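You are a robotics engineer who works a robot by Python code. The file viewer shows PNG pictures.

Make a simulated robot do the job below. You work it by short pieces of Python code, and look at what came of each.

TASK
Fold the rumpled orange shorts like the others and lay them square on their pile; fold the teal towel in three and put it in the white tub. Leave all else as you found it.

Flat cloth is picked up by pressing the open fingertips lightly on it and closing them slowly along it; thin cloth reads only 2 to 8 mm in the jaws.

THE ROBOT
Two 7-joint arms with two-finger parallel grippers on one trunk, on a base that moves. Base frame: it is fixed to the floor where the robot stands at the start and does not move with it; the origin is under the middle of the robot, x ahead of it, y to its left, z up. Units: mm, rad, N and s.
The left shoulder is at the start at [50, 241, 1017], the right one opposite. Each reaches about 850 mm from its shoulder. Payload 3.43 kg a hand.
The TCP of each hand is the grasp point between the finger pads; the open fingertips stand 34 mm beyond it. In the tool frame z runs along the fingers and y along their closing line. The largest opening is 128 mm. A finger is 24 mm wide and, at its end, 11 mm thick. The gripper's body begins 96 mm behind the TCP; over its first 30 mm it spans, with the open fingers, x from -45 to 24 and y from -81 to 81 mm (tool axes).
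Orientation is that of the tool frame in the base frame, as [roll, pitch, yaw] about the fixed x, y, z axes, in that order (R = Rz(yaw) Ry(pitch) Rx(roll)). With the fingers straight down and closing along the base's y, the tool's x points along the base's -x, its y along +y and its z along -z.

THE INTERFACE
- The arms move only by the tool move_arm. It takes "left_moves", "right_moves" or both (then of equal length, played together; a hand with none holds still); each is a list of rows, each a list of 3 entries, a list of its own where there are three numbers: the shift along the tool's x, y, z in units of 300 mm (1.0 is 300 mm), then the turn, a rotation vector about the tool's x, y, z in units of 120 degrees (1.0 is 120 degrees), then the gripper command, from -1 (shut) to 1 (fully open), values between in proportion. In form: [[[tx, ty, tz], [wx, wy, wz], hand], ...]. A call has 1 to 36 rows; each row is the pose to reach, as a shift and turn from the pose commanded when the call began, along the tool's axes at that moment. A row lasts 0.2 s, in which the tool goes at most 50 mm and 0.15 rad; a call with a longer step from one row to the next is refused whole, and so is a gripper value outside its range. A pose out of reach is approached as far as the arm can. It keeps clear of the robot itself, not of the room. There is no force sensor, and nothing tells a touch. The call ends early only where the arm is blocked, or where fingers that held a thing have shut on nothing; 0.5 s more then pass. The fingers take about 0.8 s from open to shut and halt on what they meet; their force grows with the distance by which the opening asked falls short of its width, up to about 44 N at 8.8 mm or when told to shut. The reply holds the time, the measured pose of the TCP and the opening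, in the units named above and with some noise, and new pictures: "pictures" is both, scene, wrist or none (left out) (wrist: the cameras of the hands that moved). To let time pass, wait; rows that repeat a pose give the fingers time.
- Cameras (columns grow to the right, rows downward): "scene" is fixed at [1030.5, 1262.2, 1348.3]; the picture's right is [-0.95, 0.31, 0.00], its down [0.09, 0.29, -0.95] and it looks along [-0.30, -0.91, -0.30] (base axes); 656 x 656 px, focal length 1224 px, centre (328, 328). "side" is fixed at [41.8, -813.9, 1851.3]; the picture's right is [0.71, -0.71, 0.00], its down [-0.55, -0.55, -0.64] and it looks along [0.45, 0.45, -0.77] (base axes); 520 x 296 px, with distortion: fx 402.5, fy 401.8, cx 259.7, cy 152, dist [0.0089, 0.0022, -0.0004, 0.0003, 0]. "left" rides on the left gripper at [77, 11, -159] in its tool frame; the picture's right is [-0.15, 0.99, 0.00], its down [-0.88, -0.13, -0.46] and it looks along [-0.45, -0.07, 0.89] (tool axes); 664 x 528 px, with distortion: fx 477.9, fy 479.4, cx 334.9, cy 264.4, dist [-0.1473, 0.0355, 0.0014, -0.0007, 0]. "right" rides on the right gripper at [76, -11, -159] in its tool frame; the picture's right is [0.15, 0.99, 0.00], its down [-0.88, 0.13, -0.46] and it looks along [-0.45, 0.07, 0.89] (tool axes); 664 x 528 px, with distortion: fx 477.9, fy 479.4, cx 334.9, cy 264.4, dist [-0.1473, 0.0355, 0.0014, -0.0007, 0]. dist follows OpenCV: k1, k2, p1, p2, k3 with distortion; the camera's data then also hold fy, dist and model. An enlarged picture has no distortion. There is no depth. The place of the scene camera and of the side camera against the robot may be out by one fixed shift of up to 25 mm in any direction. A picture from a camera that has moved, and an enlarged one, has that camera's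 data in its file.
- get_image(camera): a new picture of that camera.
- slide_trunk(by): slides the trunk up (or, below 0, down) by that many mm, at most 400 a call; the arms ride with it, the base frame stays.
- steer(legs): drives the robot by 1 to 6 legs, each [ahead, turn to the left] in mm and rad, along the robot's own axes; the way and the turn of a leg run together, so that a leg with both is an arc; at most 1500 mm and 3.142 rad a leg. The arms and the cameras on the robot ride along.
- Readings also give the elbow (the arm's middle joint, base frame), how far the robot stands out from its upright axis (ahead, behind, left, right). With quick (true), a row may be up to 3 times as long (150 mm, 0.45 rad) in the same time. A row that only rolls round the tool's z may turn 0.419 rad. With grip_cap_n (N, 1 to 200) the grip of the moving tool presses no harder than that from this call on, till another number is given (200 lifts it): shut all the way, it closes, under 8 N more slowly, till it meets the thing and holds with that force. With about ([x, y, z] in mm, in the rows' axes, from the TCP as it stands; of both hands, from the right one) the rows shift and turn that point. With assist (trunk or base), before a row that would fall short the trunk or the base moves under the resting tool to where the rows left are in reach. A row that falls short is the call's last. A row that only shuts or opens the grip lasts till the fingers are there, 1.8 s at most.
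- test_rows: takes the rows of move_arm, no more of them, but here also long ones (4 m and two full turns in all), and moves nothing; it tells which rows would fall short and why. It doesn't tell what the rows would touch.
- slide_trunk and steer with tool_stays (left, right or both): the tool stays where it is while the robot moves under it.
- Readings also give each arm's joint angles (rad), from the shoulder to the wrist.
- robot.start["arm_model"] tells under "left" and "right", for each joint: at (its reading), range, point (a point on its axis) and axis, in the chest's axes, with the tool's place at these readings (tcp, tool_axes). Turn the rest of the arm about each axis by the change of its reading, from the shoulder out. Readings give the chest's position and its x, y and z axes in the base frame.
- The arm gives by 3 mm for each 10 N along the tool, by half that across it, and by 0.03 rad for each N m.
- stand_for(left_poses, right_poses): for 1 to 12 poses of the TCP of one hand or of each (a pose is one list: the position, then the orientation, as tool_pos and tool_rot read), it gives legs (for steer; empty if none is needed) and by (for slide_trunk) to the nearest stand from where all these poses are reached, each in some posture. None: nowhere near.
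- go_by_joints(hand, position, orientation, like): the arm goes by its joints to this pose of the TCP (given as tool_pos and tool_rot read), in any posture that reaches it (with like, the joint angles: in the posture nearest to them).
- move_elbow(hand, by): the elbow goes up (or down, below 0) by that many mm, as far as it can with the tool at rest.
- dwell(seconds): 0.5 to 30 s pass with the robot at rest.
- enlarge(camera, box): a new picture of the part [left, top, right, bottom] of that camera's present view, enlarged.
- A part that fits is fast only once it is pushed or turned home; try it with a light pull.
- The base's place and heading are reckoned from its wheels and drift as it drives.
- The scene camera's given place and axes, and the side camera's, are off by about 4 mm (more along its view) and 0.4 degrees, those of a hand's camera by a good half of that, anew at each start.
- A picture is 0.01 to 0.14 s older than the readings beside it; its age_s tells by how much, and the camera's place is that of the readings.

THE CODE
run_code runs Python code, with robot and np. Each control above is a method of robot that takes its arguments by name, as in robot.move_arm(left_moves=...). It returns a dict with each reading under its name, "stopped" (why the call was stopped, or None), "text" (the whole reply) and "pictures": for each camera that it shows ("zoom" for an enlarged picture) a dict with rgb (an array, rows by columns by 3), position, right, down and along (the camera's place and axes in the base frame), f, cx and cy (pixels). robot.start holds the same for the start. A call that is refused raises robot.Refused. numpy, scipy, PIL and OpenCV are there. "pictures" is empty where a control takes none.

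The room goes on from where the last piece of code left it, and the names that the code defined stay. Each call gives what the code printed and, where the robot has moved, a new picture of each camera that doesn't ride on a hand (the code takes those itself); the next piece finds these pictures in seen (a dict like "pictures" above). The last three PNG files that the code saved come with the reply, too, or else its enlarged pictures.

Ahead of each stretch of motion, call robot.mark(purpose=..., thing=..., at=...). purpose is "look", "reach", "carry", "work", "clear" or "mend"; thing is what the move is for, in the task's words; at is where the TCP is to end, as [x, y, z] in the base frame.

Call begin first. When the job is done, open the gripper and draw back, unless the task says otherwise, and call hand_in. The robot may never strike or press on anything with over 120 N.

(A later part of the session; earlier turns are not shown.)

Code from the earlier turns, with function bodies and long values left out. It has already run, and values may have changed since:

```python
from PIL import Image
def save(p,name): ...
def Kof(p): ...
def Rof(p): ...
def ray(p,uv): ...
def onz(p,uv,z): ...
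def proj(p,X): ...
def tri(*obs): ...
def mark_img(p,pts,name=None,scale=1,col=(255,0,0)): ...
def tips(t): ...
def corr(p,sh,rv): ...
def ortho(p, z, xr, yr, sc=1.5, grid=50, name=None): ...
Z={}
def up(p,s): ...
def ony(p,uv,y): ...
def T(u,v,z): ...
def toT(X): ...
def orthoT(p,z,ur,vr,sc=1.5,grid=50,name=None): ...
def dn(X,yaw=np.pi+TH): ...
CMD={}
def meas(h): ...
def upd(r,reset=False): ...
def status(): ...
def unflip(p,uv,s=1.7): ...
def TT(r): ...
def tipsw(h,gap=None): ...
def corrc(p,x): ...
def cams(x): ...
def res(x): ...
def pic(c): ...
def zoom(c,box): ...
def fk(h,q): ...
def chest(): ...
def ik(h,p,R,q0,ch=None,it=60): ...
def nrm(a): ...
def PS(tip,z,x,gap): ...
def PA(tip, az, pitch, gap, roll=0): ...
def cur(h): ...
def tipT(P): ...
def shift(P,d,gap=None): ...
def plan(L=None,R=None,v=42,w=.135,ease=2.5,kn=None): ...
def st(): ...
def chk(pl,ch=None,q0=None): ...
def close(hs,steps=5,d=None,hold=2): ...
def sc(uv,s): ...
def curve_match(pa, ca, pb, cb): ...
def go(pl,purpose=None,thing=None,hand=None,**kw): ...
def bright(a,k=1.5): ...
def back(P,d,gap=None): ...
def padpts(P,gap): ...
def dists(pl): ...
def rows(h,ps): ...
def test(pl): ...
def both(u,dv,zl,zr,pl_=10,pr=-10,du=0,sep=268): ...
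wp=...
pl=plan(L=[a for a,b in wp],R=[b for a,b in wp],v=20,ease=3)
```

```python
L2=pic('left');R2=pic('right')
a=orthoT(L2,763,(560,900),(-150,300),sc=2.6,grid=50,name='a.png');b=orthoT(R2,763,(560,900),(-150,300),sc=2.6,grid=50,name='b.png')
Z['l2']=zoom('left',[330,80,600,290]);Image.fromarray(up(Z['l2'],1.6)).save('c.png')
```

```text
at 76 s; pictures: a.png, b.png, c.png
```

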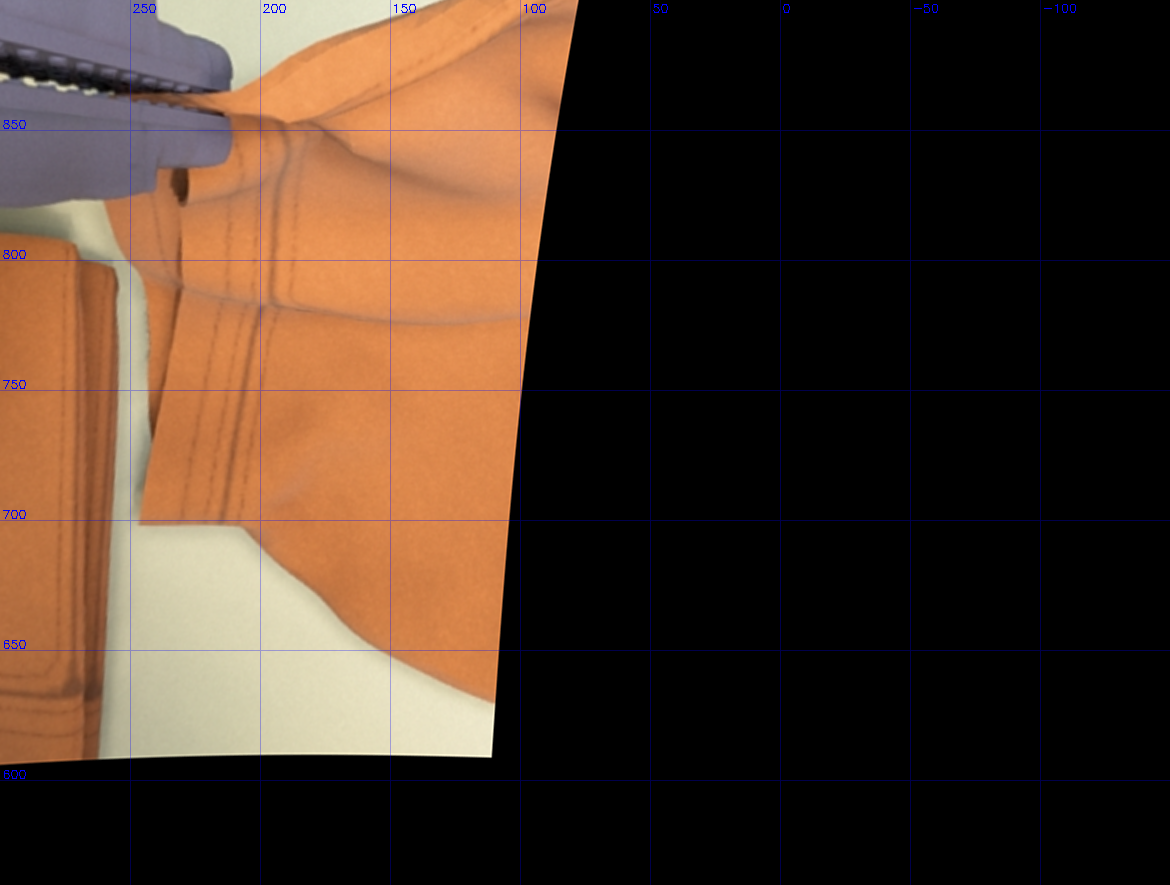

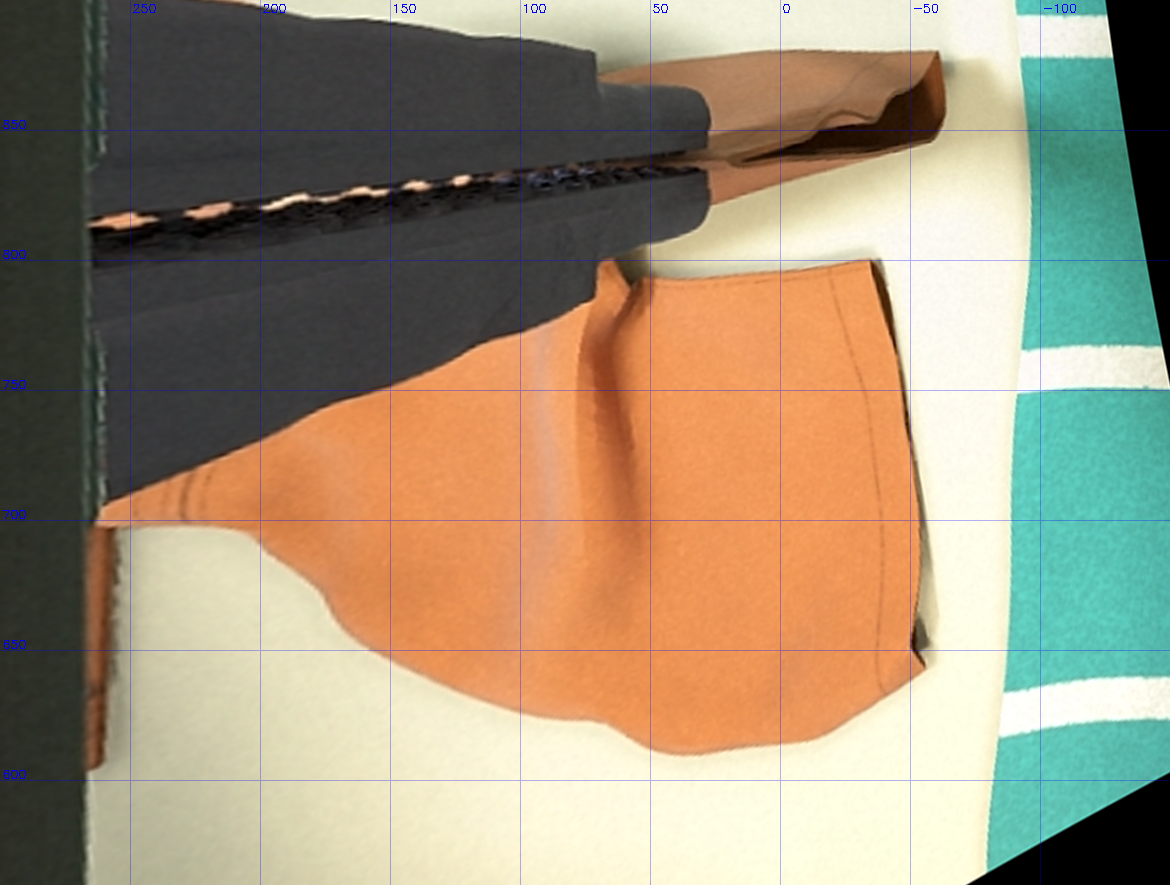

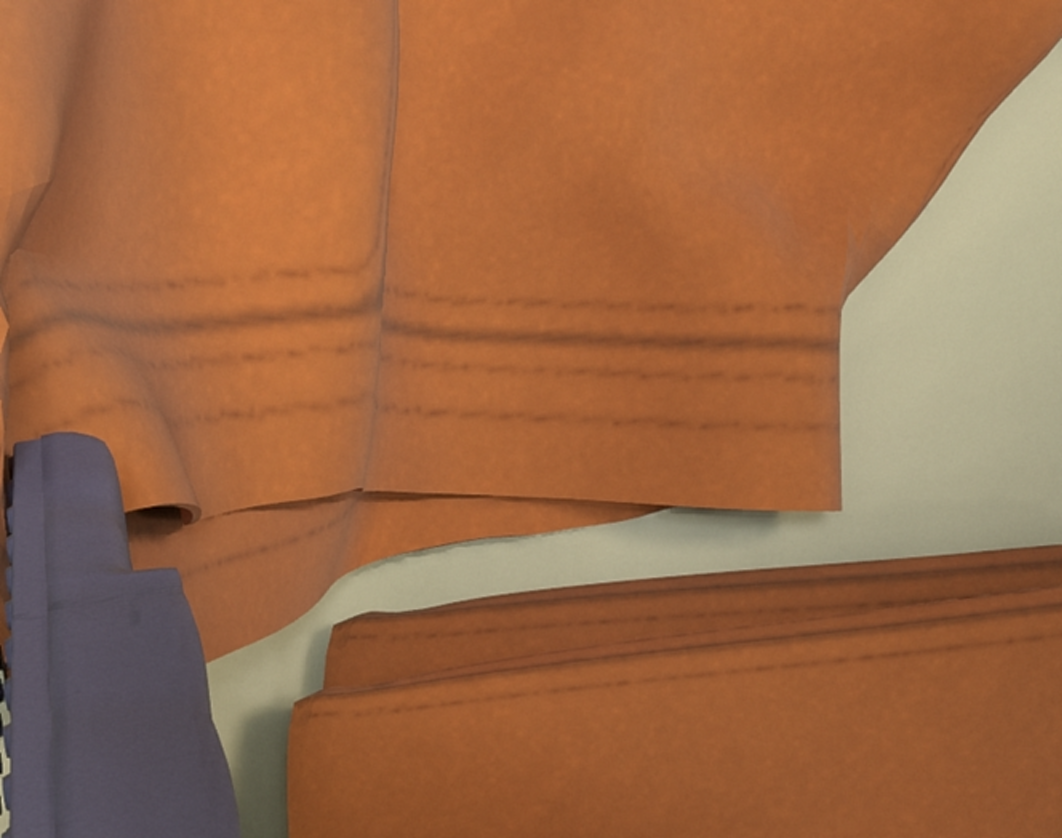

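```python
Lw=[PA((842,216,872),-90,8,0,0),PA((805,222,866),-90,6,0,8),PA((765,225,845),-90,4,0,16),PA((735,226,812),-90,2,0,22),PA((721,226,782),-90,0,0,25)]
Rw=[PA((838,-52,950),-90,-10,0,0),PA((778,-47,940),-90,-10,0,8),PA((715,-44,905),-90,-10,0,16),PA((668,-43,848),-88,-10,0,22),PA((648,-42,786),-85,-10,0,25)]
pl=plan(L=Lw,R=Rw,v=22,ease=3);print(dists(pl));chk(pl)
if test(pl):
    go(pl,'work','rumpled orange shorts');st()
    L2=pic('left');R2=pic('right');save(L2,'l.png');save(R2,'r.png');Z['f']=zoom('scene',[100,330,360,560]);Image.fromarray(up(Z['f'],1.5)).save('a.png')
```

```text
[278, 279, 279, 279, 280, 280, 280, 280, 280, 280, 280, 280, 280, 279, 278, 278, 278]
left worst (0.1, 0.0) margin 0.11 end q [ 1.86  0.57 -2.46  2.2  -2.36  0.94  0.38]
right worst (93.6, 0.229) margin 0.01 end q [ 1.92  0.3  -2.55  2.37  0.5  -0.88  0.92]
{'left': 17, 'right': 17} every row is in reach
left tip [722.1 225.2 782.7] z [ 0.43 -0.01 -0.9 ] x [-0.   -1.    0.01] gap 3.6 j [1.672, 0.726, -2.22, 2.197, -2.374, 1.087, 0.195] err [ 1.  -0.6  0.7] 0.008 elbow [ 576.   484.3 1179. ]
right tip [649.  -43.3 786.3] z [ 0.41  0.19 -0.89] x [ 0.08 -0.98 -0.17] gap 2.5 j [0.661, 0.742, -1.251, 2.374, -2.662, 1.518, 2.946] err [ 1.  -1.2  0.4] 0.005 elbow [ 487.8 -387.3  980. ]
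t 81.2 base [284.9, -1.5, -0.18] chest [ 284.1   49.2 1166.4]
at 82 s; pictures: scene, side, l.png, r.png, a.png
```

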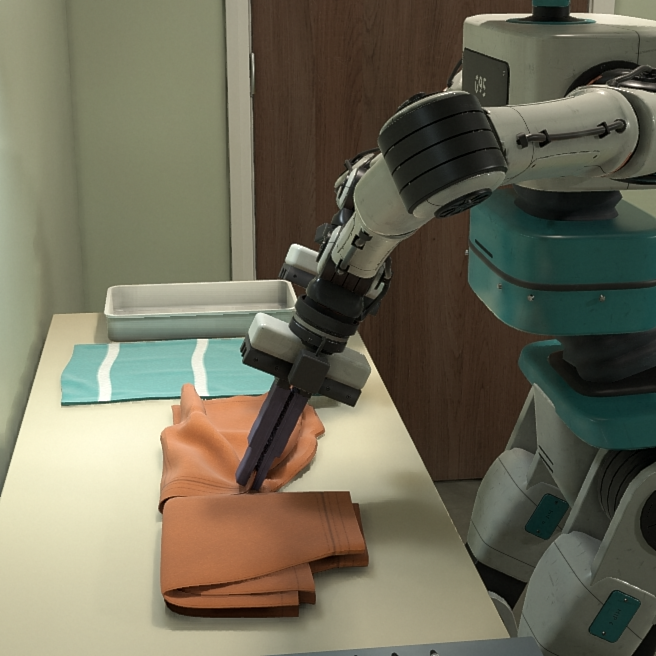

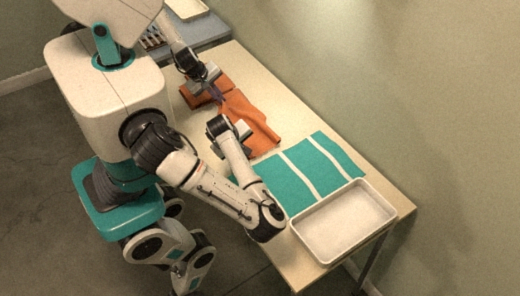

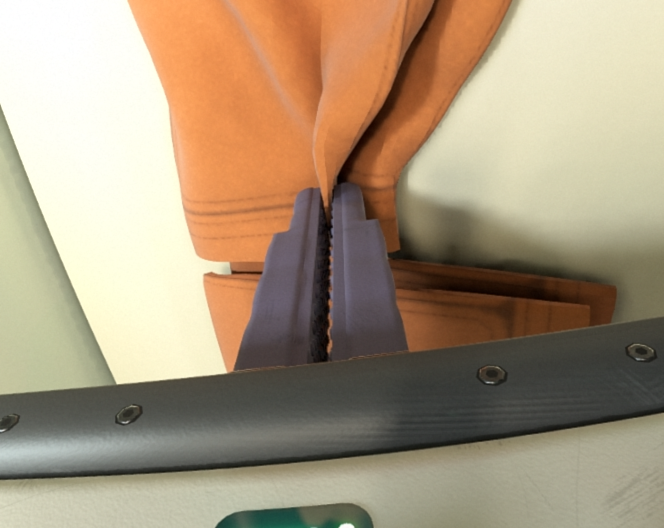

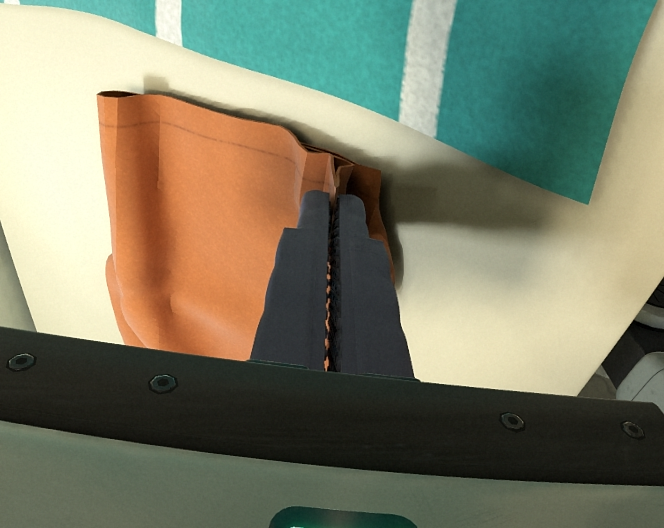

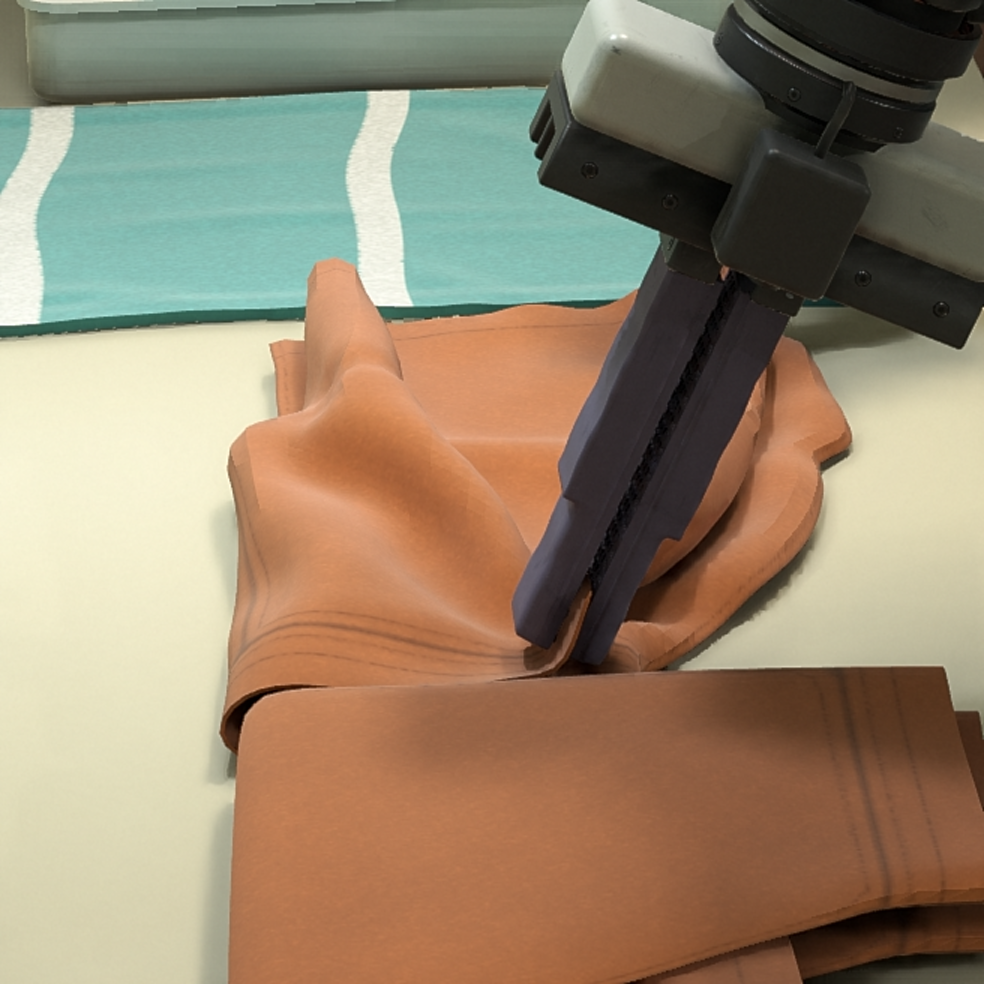

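```python
a=orthoT(L2,772,(640,860),(90,300),sc=4.5,grid=20,name='a.png')
b=orthoT(R2,775,(580,860),(-120,150),sc=3.5,grid=20,name='b.png')
z=zoom('scene',[195,420,305,520]);Image.fromarray(up(z,1.5)).save('c.png')
```

```text
at 85 s; pictures: a.png, b.png, c.png
```

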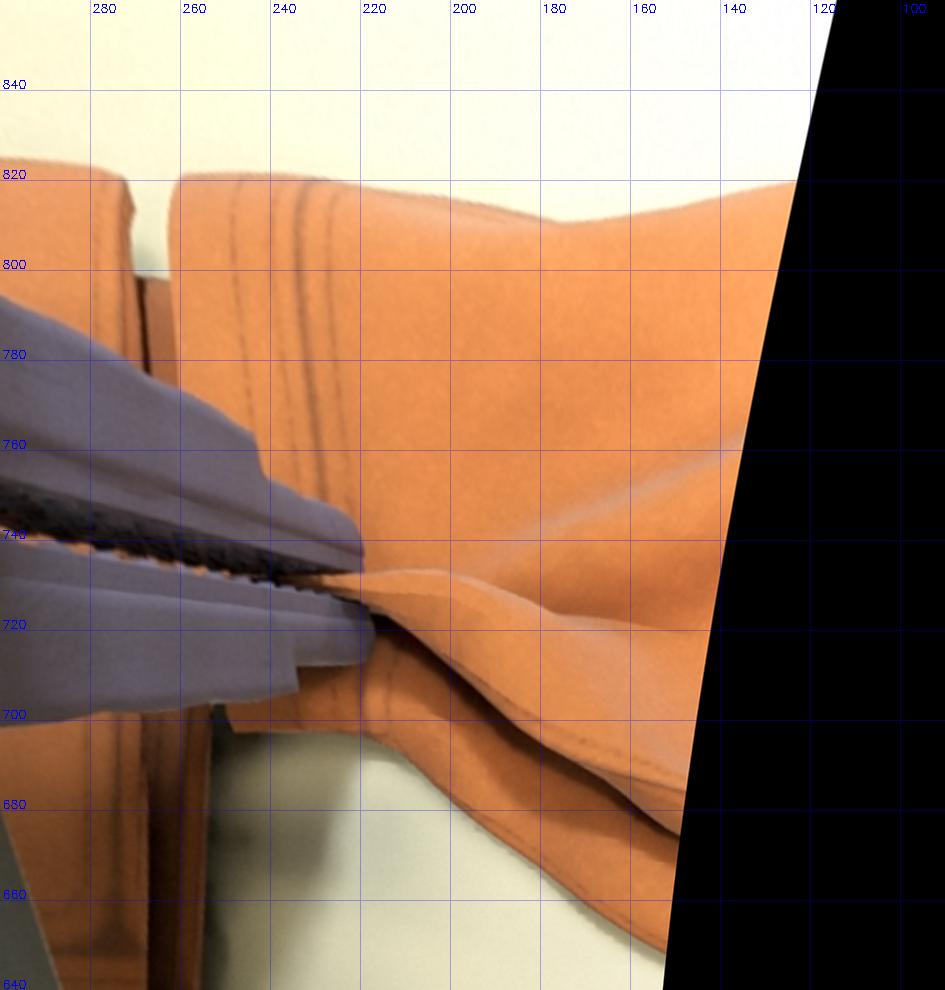

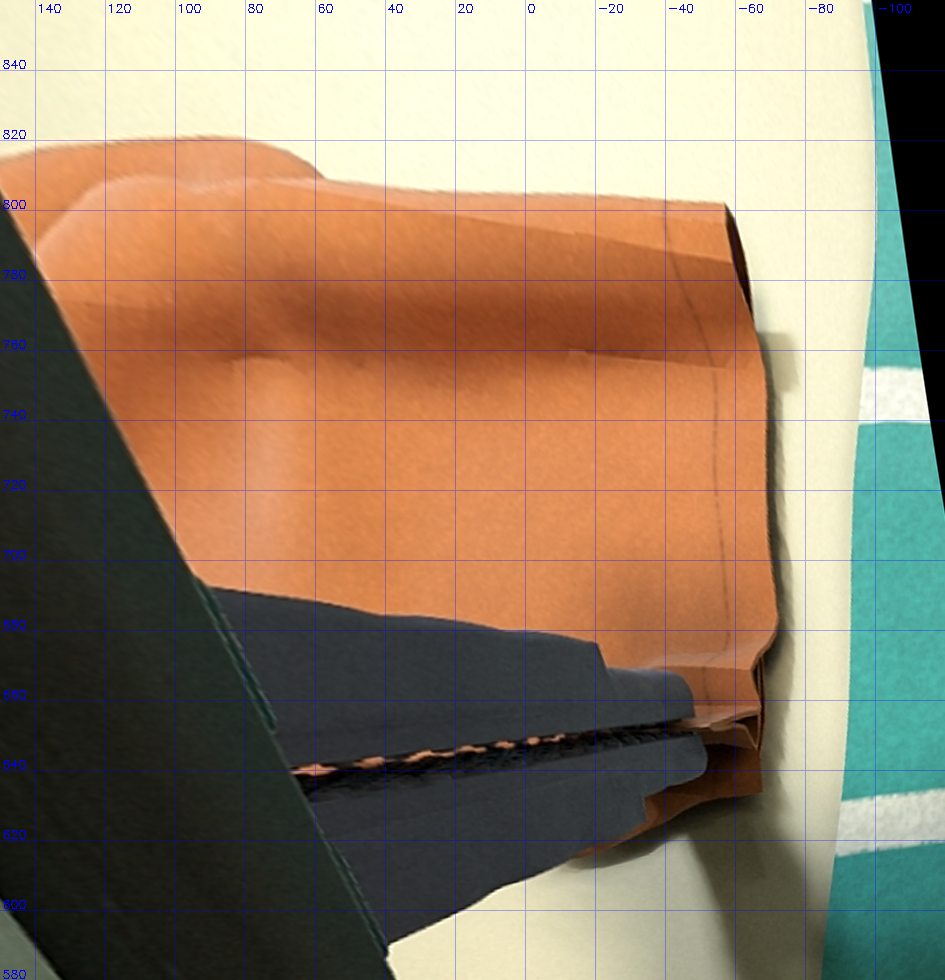

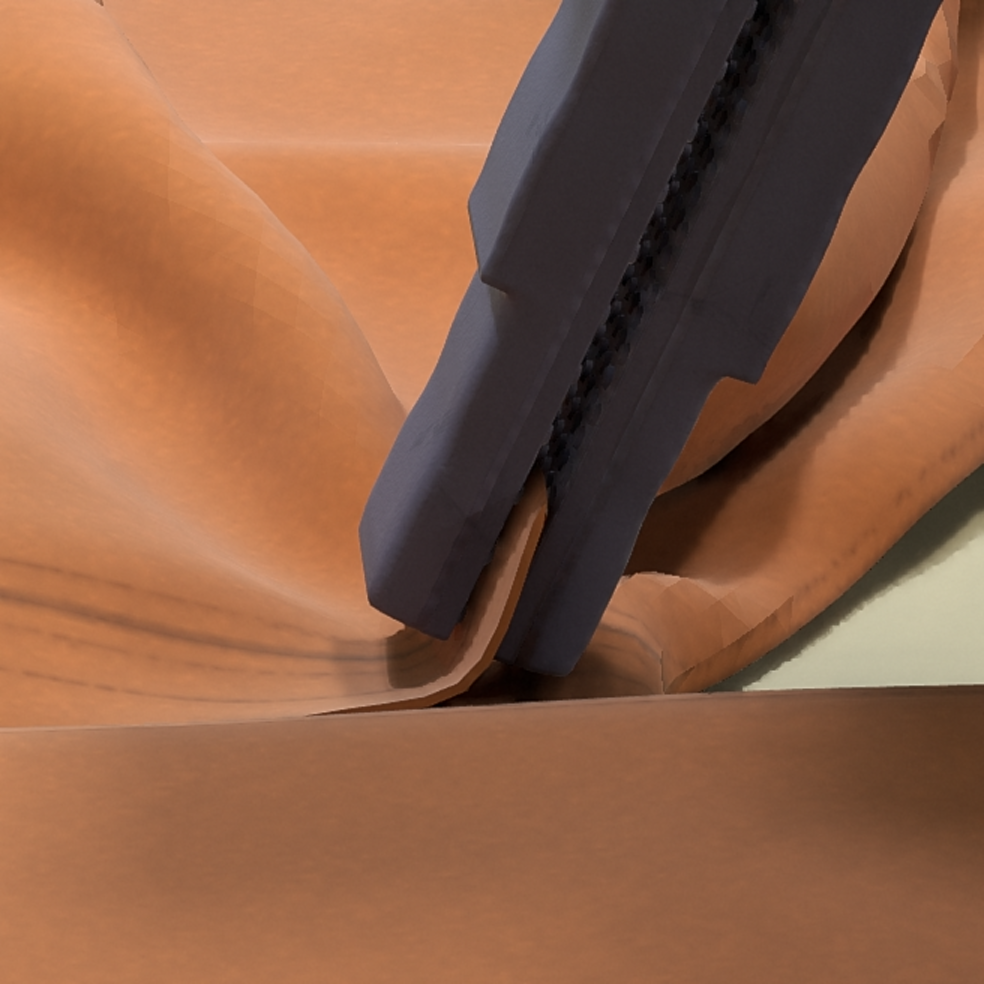

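```python
op={'left':[shift(cur('left'),(-2,0,4),22)],'right':[shift(cur('right'),(-2,0,4),22)]}
go(op,'clear','rumpled orange shorts')
Lw=[PA((706,226,818),-88,0,34,18),PA((707,226,838),0,0,44,0),PA((709,227,818),90,0,44,-6)]
Rw=[PA((634,-50,830),-80,-10,40,20),PA((650,-110,890),-10,12,50,8),PA((670,-130,930),55,35,60,0)]
pl=plan(L=Lw,R=Rw,v=35);chk(pl)
if test(pl):
    go(pl,'reach','rumpled orange shorts',hand='left');st()
    L2=pic('left');R2=pic('right');save(R2,'r.png');Z['f']=zoom('scene',[130,370,350,540]);Image.fromarray(up(Z['f'],1.5)).save('a.png')
    orthoT(L2,772,(640,860),(90,300),sc=4.5,grid=20,name='b.png')
```

```text
left worst (0, 0) margin 0.14 end q [ 1.76  0.73 -2.06  2.01 -1.71  1.15  2.86]
right worst (0.1, 0.001) margin 0.04 end q [ 1.17  1.42 -1.21  2.41 -1.66  0.98  0.03]
{'left': 27, 'right': 27} every row is in reach
left tip [709.8 226.4 819. ] z [ 0.11 -0.   -0.99] x [-0.  1. -0.] gap 42.8 j [1.749, 0.73, -2.054, 2.005, -1.712, 1.152, 2.866] err [ 0.7 -0.6  1. ] 0.004 elbow [ 574.   483.9 1201. ]
right tip [ 671.  -131.3  930.8] z [ 0.33  0.47 -0.82] x [0.47 0.67 0.58] gap 59.5 j [0.993, 1.408, -1.028, 2.409, -1.665, 1.005, 0.017] err [ 1.  -1.3  0.7] 0.004 elbow [ 396.5 -495.3 1139. ]
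t 91.6 base [284.9, -1.5, -0.18] chest [ 284.1   49.2 1167.5]
at 92 s; pictures: scene, side, r.png, a.png, b.png
```

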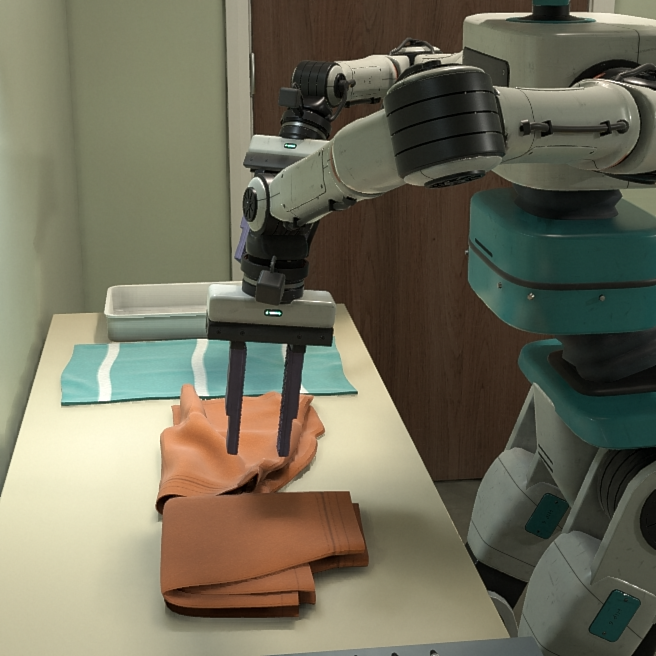

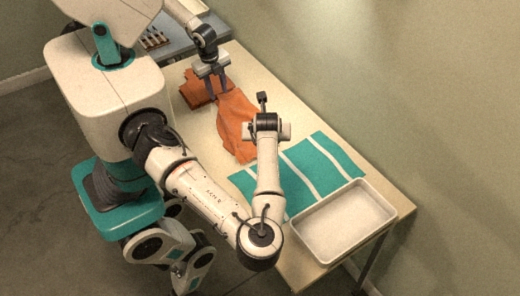

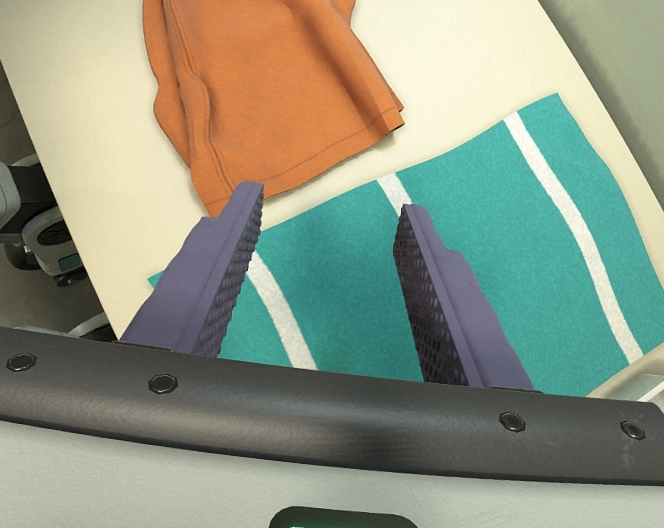

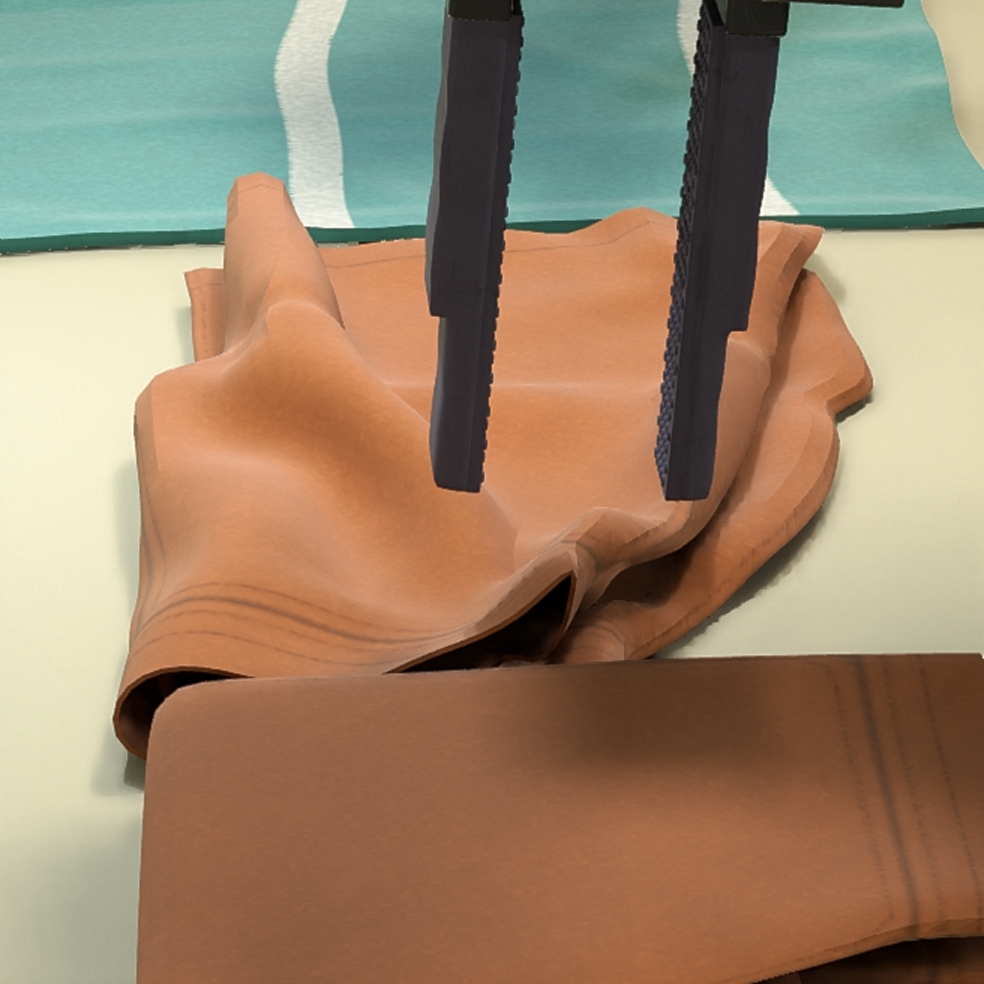

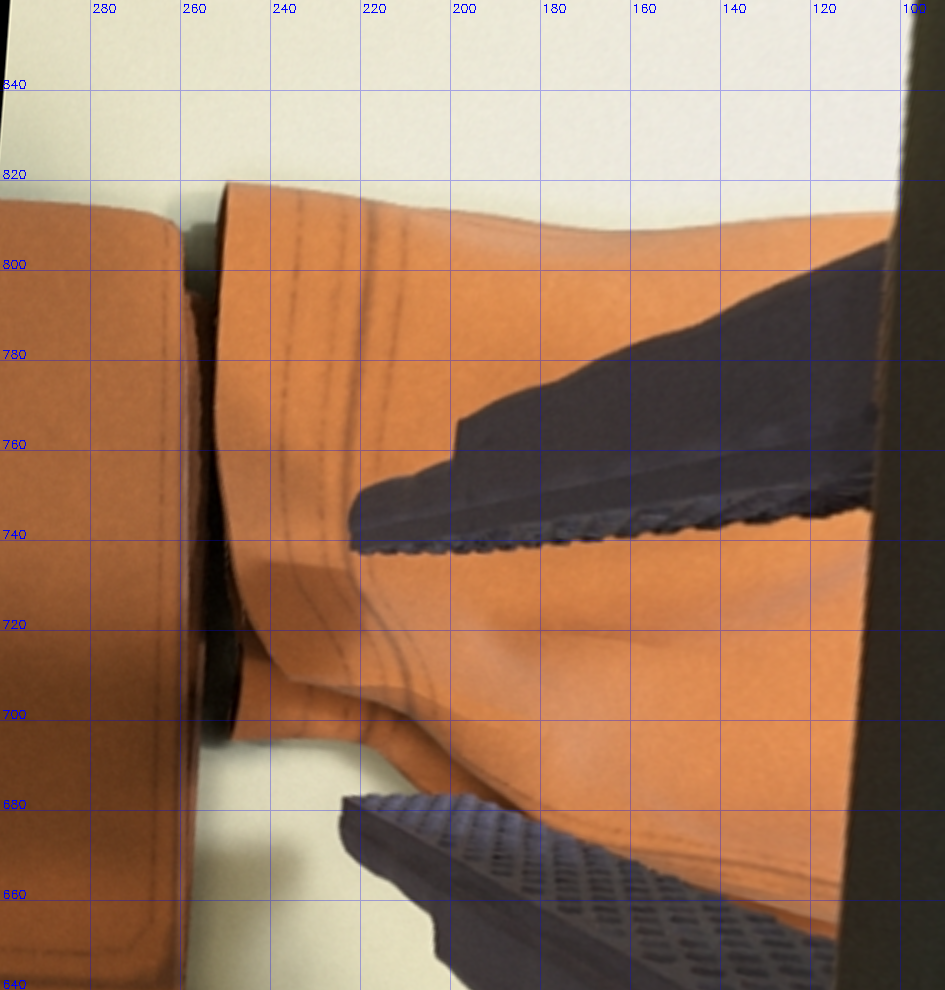

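```python
pl=plan(L=[PA((709,232,790),90,0,47,-7),PA((709.5,232,760.5),90,0,47,-7)],v=18)
if test(pl):
    go(pl,'reach','rumpled orange shorts');st()
    za=zoom('left',[230,100,450,300]);sa=zoom('scene',[205,420,315,520])
    go(close(['left'],5,d=(10,0,1.5),hold=0));st()
    zb=zoom('left',[230,100,450,300]);sb=zoom('scene',[205,420,315,520])
    Image.fromarray(bright(np.hstack([za['rgb'],zb['rgb']]),1.2)).save('a.png');Image.fromarray(bright(np.hstack([sa['rgb'],sb['rgb']]),1.2)).save('b.png')
```

```text
{'left': 5} every row is in reach
left tip [710.2 230.8 764. ] z [ 0.12 -0.   -0.99] x [-0.  1. -0.] gap 46.5 j [1.6, 0.724, -2.061, 1.955, -1.864, 1.091, 2.892] err [ 0.7 -1.1  3.6] 0.005 elbow [ 577.3  482.5 1163. ]
right tip [ 670.3 -131.2  930.9] z [ 0.33  0.47 -0.82] x [0.47 0.67 0.58] gap 59.5 j [0.998, 1.407, -1.026, 2.409, -1.66, 1.011, 0.019] err [ 0.2 -1.2  0.8] 0.004 elbow [ 396.5 -495.3 1138. ]
t 92.8 base [284.9, -1.5, -0.18] chest [ 283.5   49.1 1165.7]
left tip [720.2 230.8 764.9] z [ 0.13 -0.01 -0.99] x [-0.    1.   -0.01] gap 8.6 j [1.597, 0.719, -2.051, 1.925, -1.855, 1.086, 2.869] err [ 0.5 -0.9  2.9] 0.01 elbow [ 578.5  481.7 1163. ]
right tip [ 670.4 -131.2  930.9] z [ 0.33  0.47 -0.82] x [0.47 0.67 0.58] gap 59.5 j [0.998, 1.407, -1.026, 2.409, -1.66, 1.009, 0.019] err [ 0.3 -1.2  0.8] 0.004 elbow [ 396.5 -495.3 1138. ]
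t 94.0 base [284.9, -1.5, -0.18] chest [ 283.6   49.1 1165.7]
at 94 s; pictures: scene, side, a.png, b.png
```

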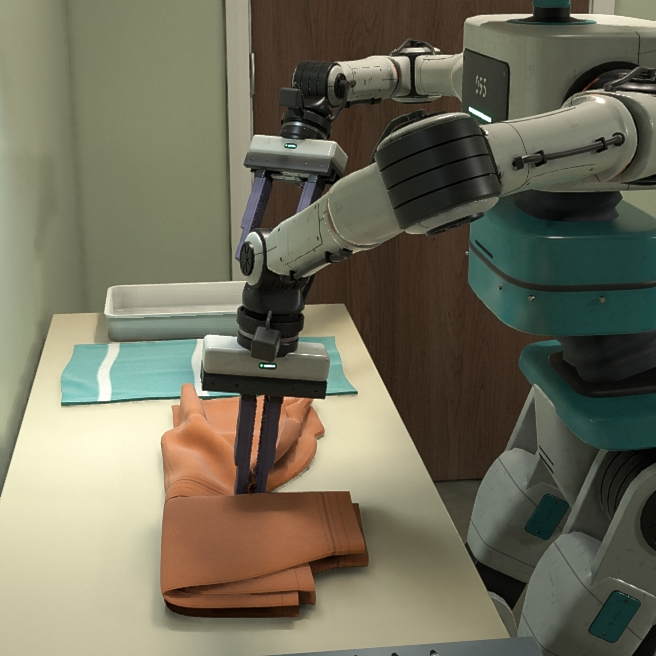

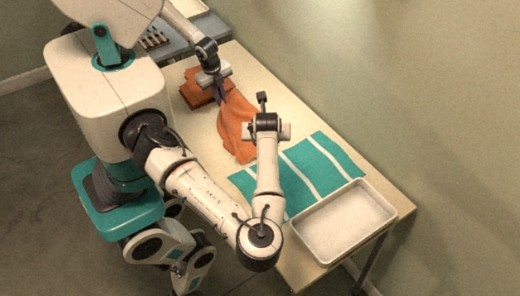

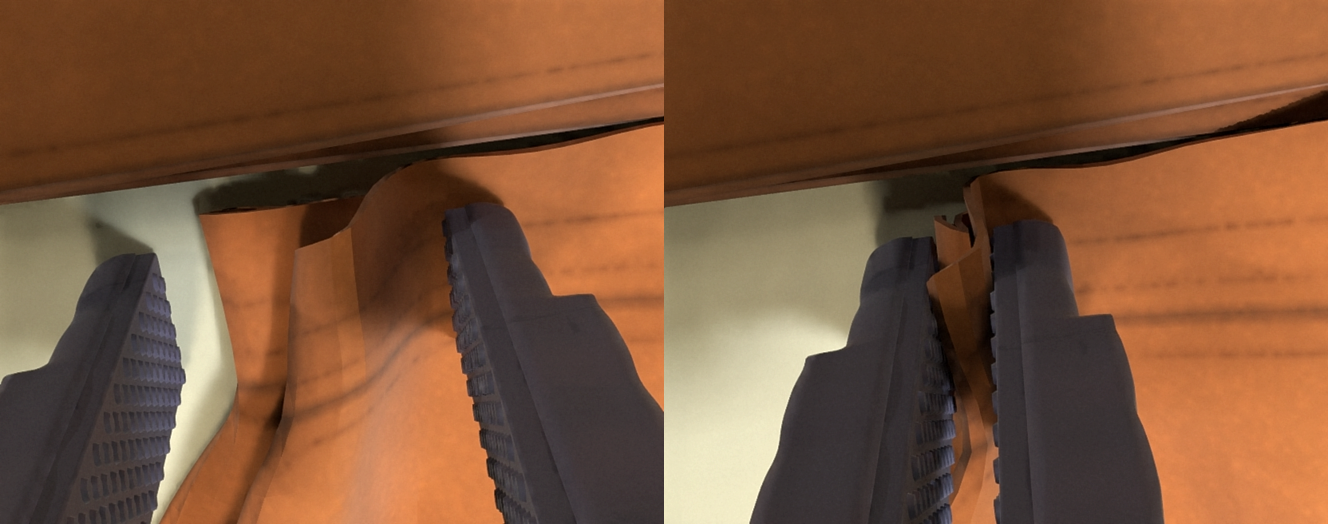

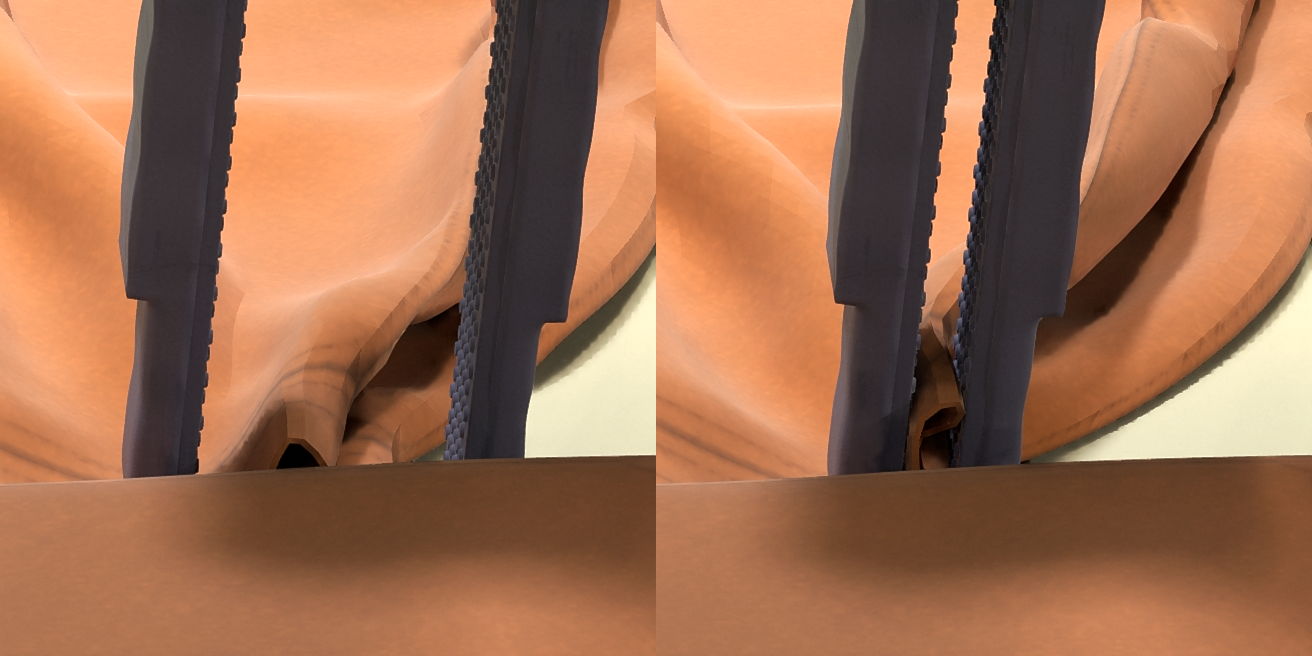

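```python
pl=plan(L=[PA((722,226,815),90,4,0,-4),PA((725,200,930),65,15,0,-12)],v=25)
if test(pl):
    go(pl,'carry','rumpled orange shorts');st()
    sa=zoom('scene',[130,280,370,520]);Image.fromarray(bright(up(sa,1.5),1.1)).save('a.png');save(pic('left'),'l.png')
    sb=zoom('scene',[185,290,295,400]);Image.fromarray(bright(up(sb,1.3),1.3)).save('b.png')
```

```text
{'left': 9} every row is in reach
left tip [725.8 199.8 931.1] z [ 0.29  0.14 -0.95] x [0.41 0.88 0.26] gap 6.7 j [1.941, 0.592, -1.904, 2.1, -1.682, 1.429, 2.602] err [ 0.9 -0.1  1.1] 0.003 elbow [ 585.7  447.4 1257. ]
right tip [ 670.8 -131.2  930.8] z [ 0.33  0.47 -0.82] x [0.47 0.67 0.58] gap 59.5 j [0.995, 1.407, -1.028, 2.409, -1.663, 1.007, 0.019] err [ 0.7 -1.1  0.7] 0.004 elbow [ 396.5 -495.3 1139. ]
t 96.4 base [284.9, -1.5, -0.18] chest [ 284.1   49.2 1166.7]
at 97 s; pictures: scene, side, a.png, l.png, b.png
```

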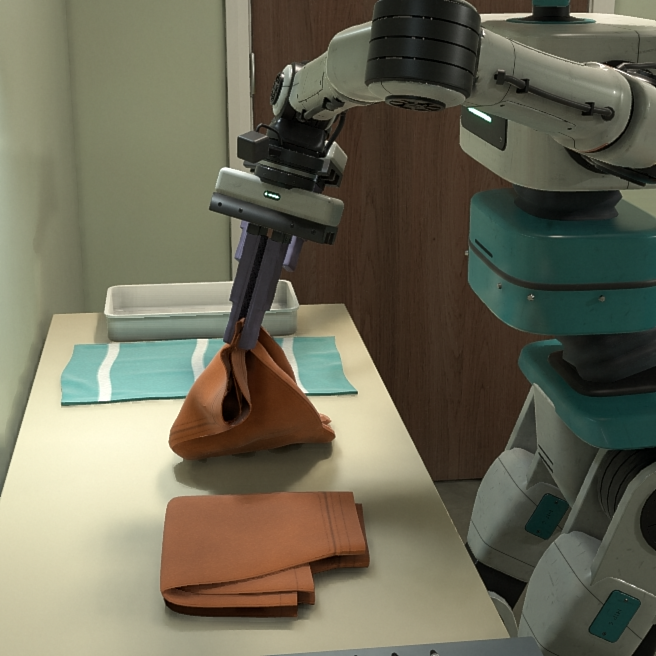

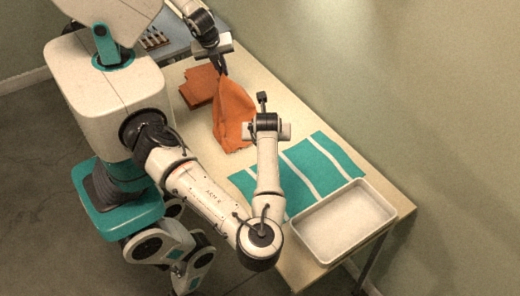

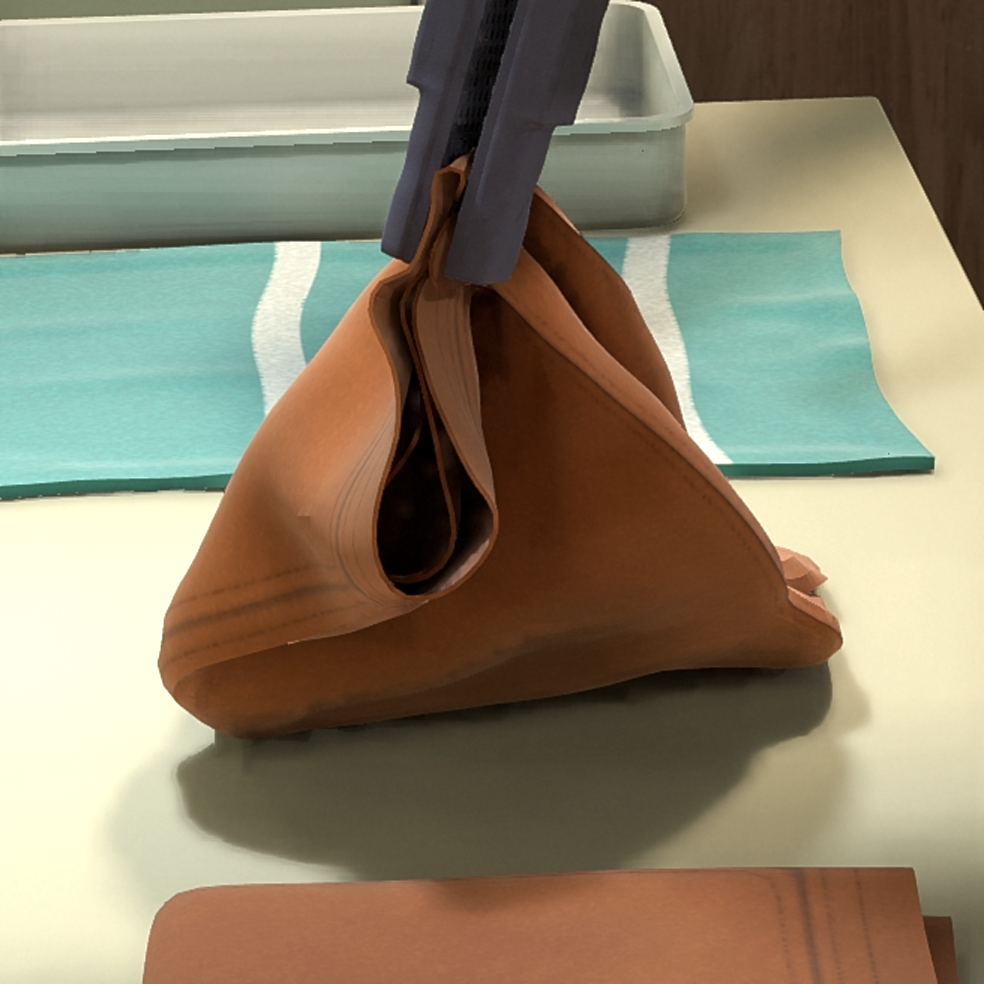

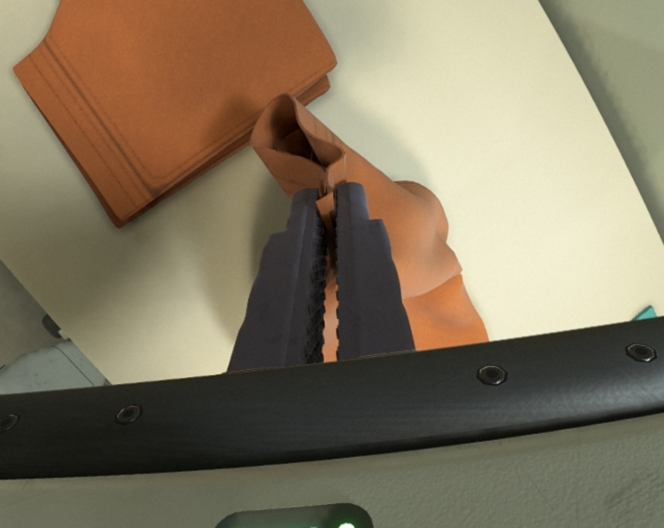

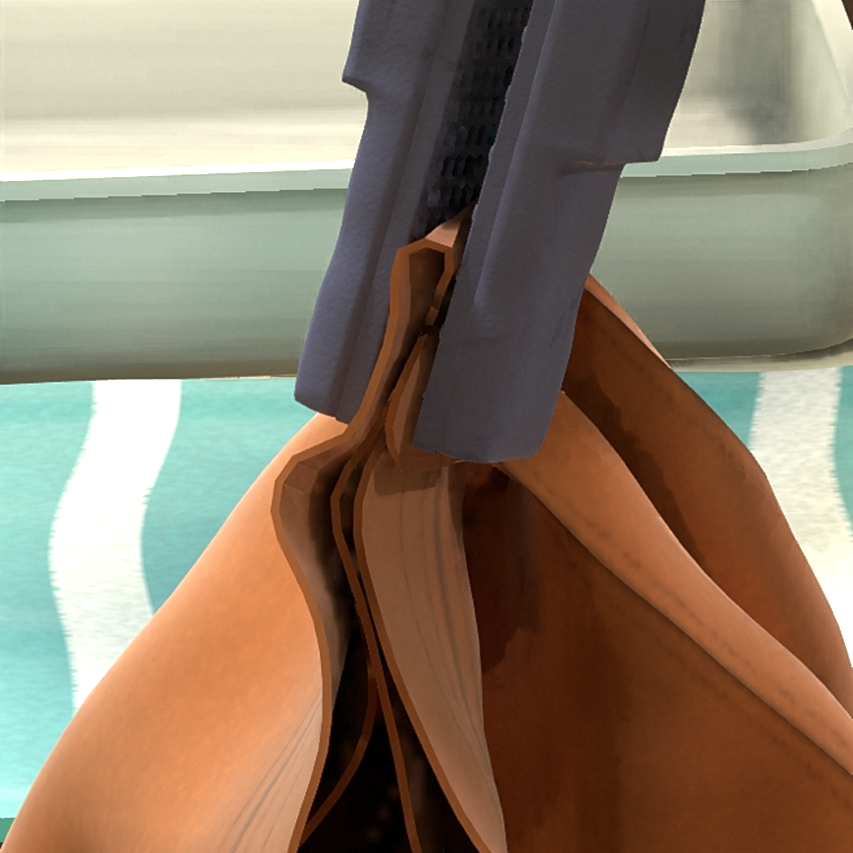

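```python
pl=plan(L=[PA((715,185,1070),15,28,0,-22),PA((690,235,1160),-45,48,0,-14),PA((660,355,1170),-90,62,0,0)],v=28,w=.11,ease=4)
chk(pl)
if test(pl):
    go(pl,'carry','rumpled orange shorts');st()
    save(pic('left'),'l.png');save(zoom('side',[140,0,300,130]),'a.png');save(zoom('scene',[100,100,500,560]),'b.png')
```

```text
left worst (0.1, 0.001) margin 0.17 end q [ 1.93  1.47 -1.54  1.55 -0.46  1.68 -1.2 ]
{'left': 28} every row is in reach
left tip [ 660.3  355.4 1170.1] z [ 0.   -0.88 -0.47] x [-0.   -0.47  0.88] gap 5.3 j [1.833, 1.473, -1.445, 1.552, -0.464, 1.677, -1.192] err [0.2 0.4 0. ] 0.004 elbow [ 380.7  597.4 1183. ]
right tip [ 670.8 -131.2  930.7] z [ 0.33  0.47 -0.82] x [0.47 0.67 0.58] gap 59.5 j [0.993, 1.407, -1.028, 2.409, -1.665, 1.005, 0.019] err [ 0.7 -1.1  0.6] 0.004 elbow [ 396.5 -495.3 1139. ]
t 103.1 base [284.9, -1.5, -0.18] chest [ 284.2   49.3 1167.4]
at 103 s; pictures: scene, side, l.png, a.png, b.png
```

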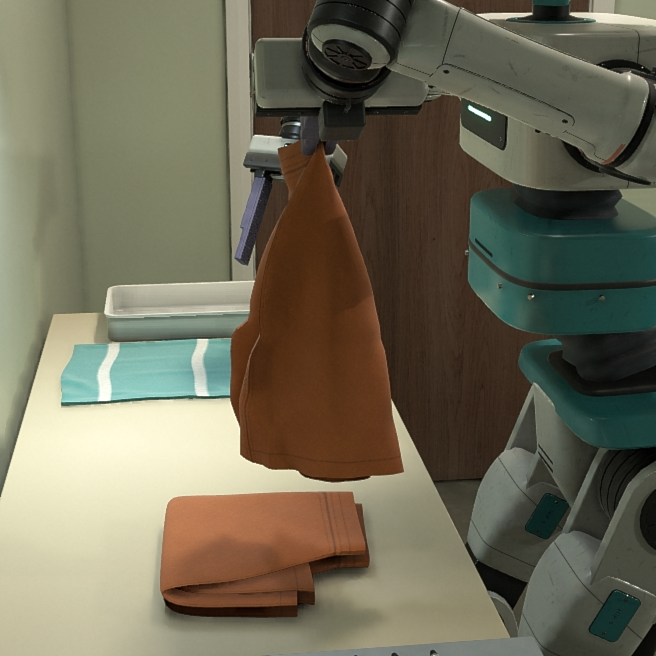

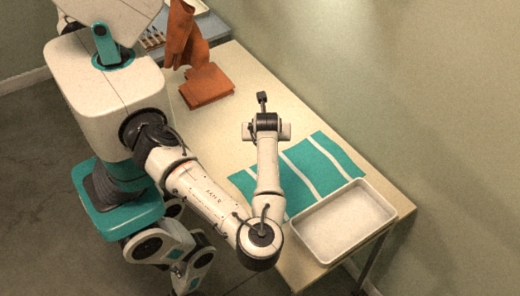

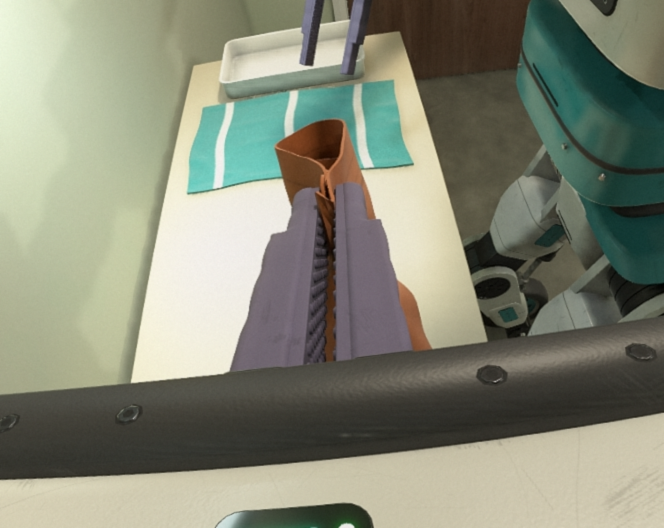

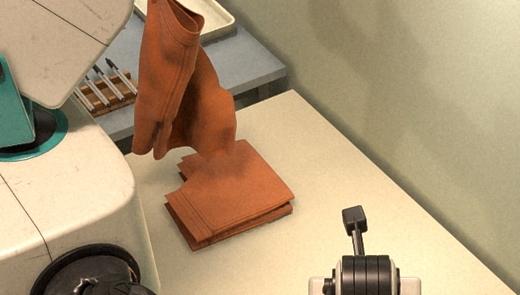

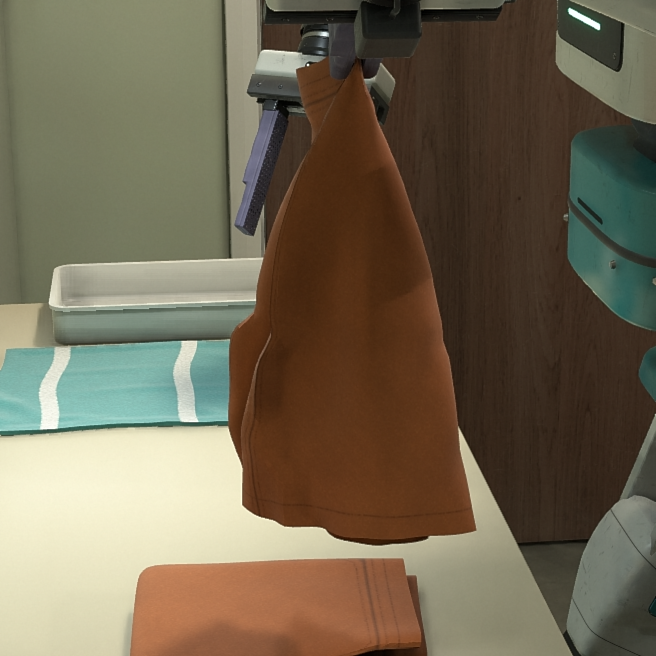

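```python
Z['l1']=zoom('left',[240,90,400,230]);Z['d1']=zoom('side',[145,0,235,80]);Z['s1']=zoom('scene',[245,110,355,220])
Image.fromarray(bright(up(Z['l1'],1.6),1.2)).save('a.png');Image.fromarray(bright(up(Z['d1'],2.2),1.2)).save('b.png');Image.fromarray(bright(up(Z['s1'],1.3),1.4)).save('c.png')
```

```text
at 106 s; pictures: a.png, b.png, c.png
```

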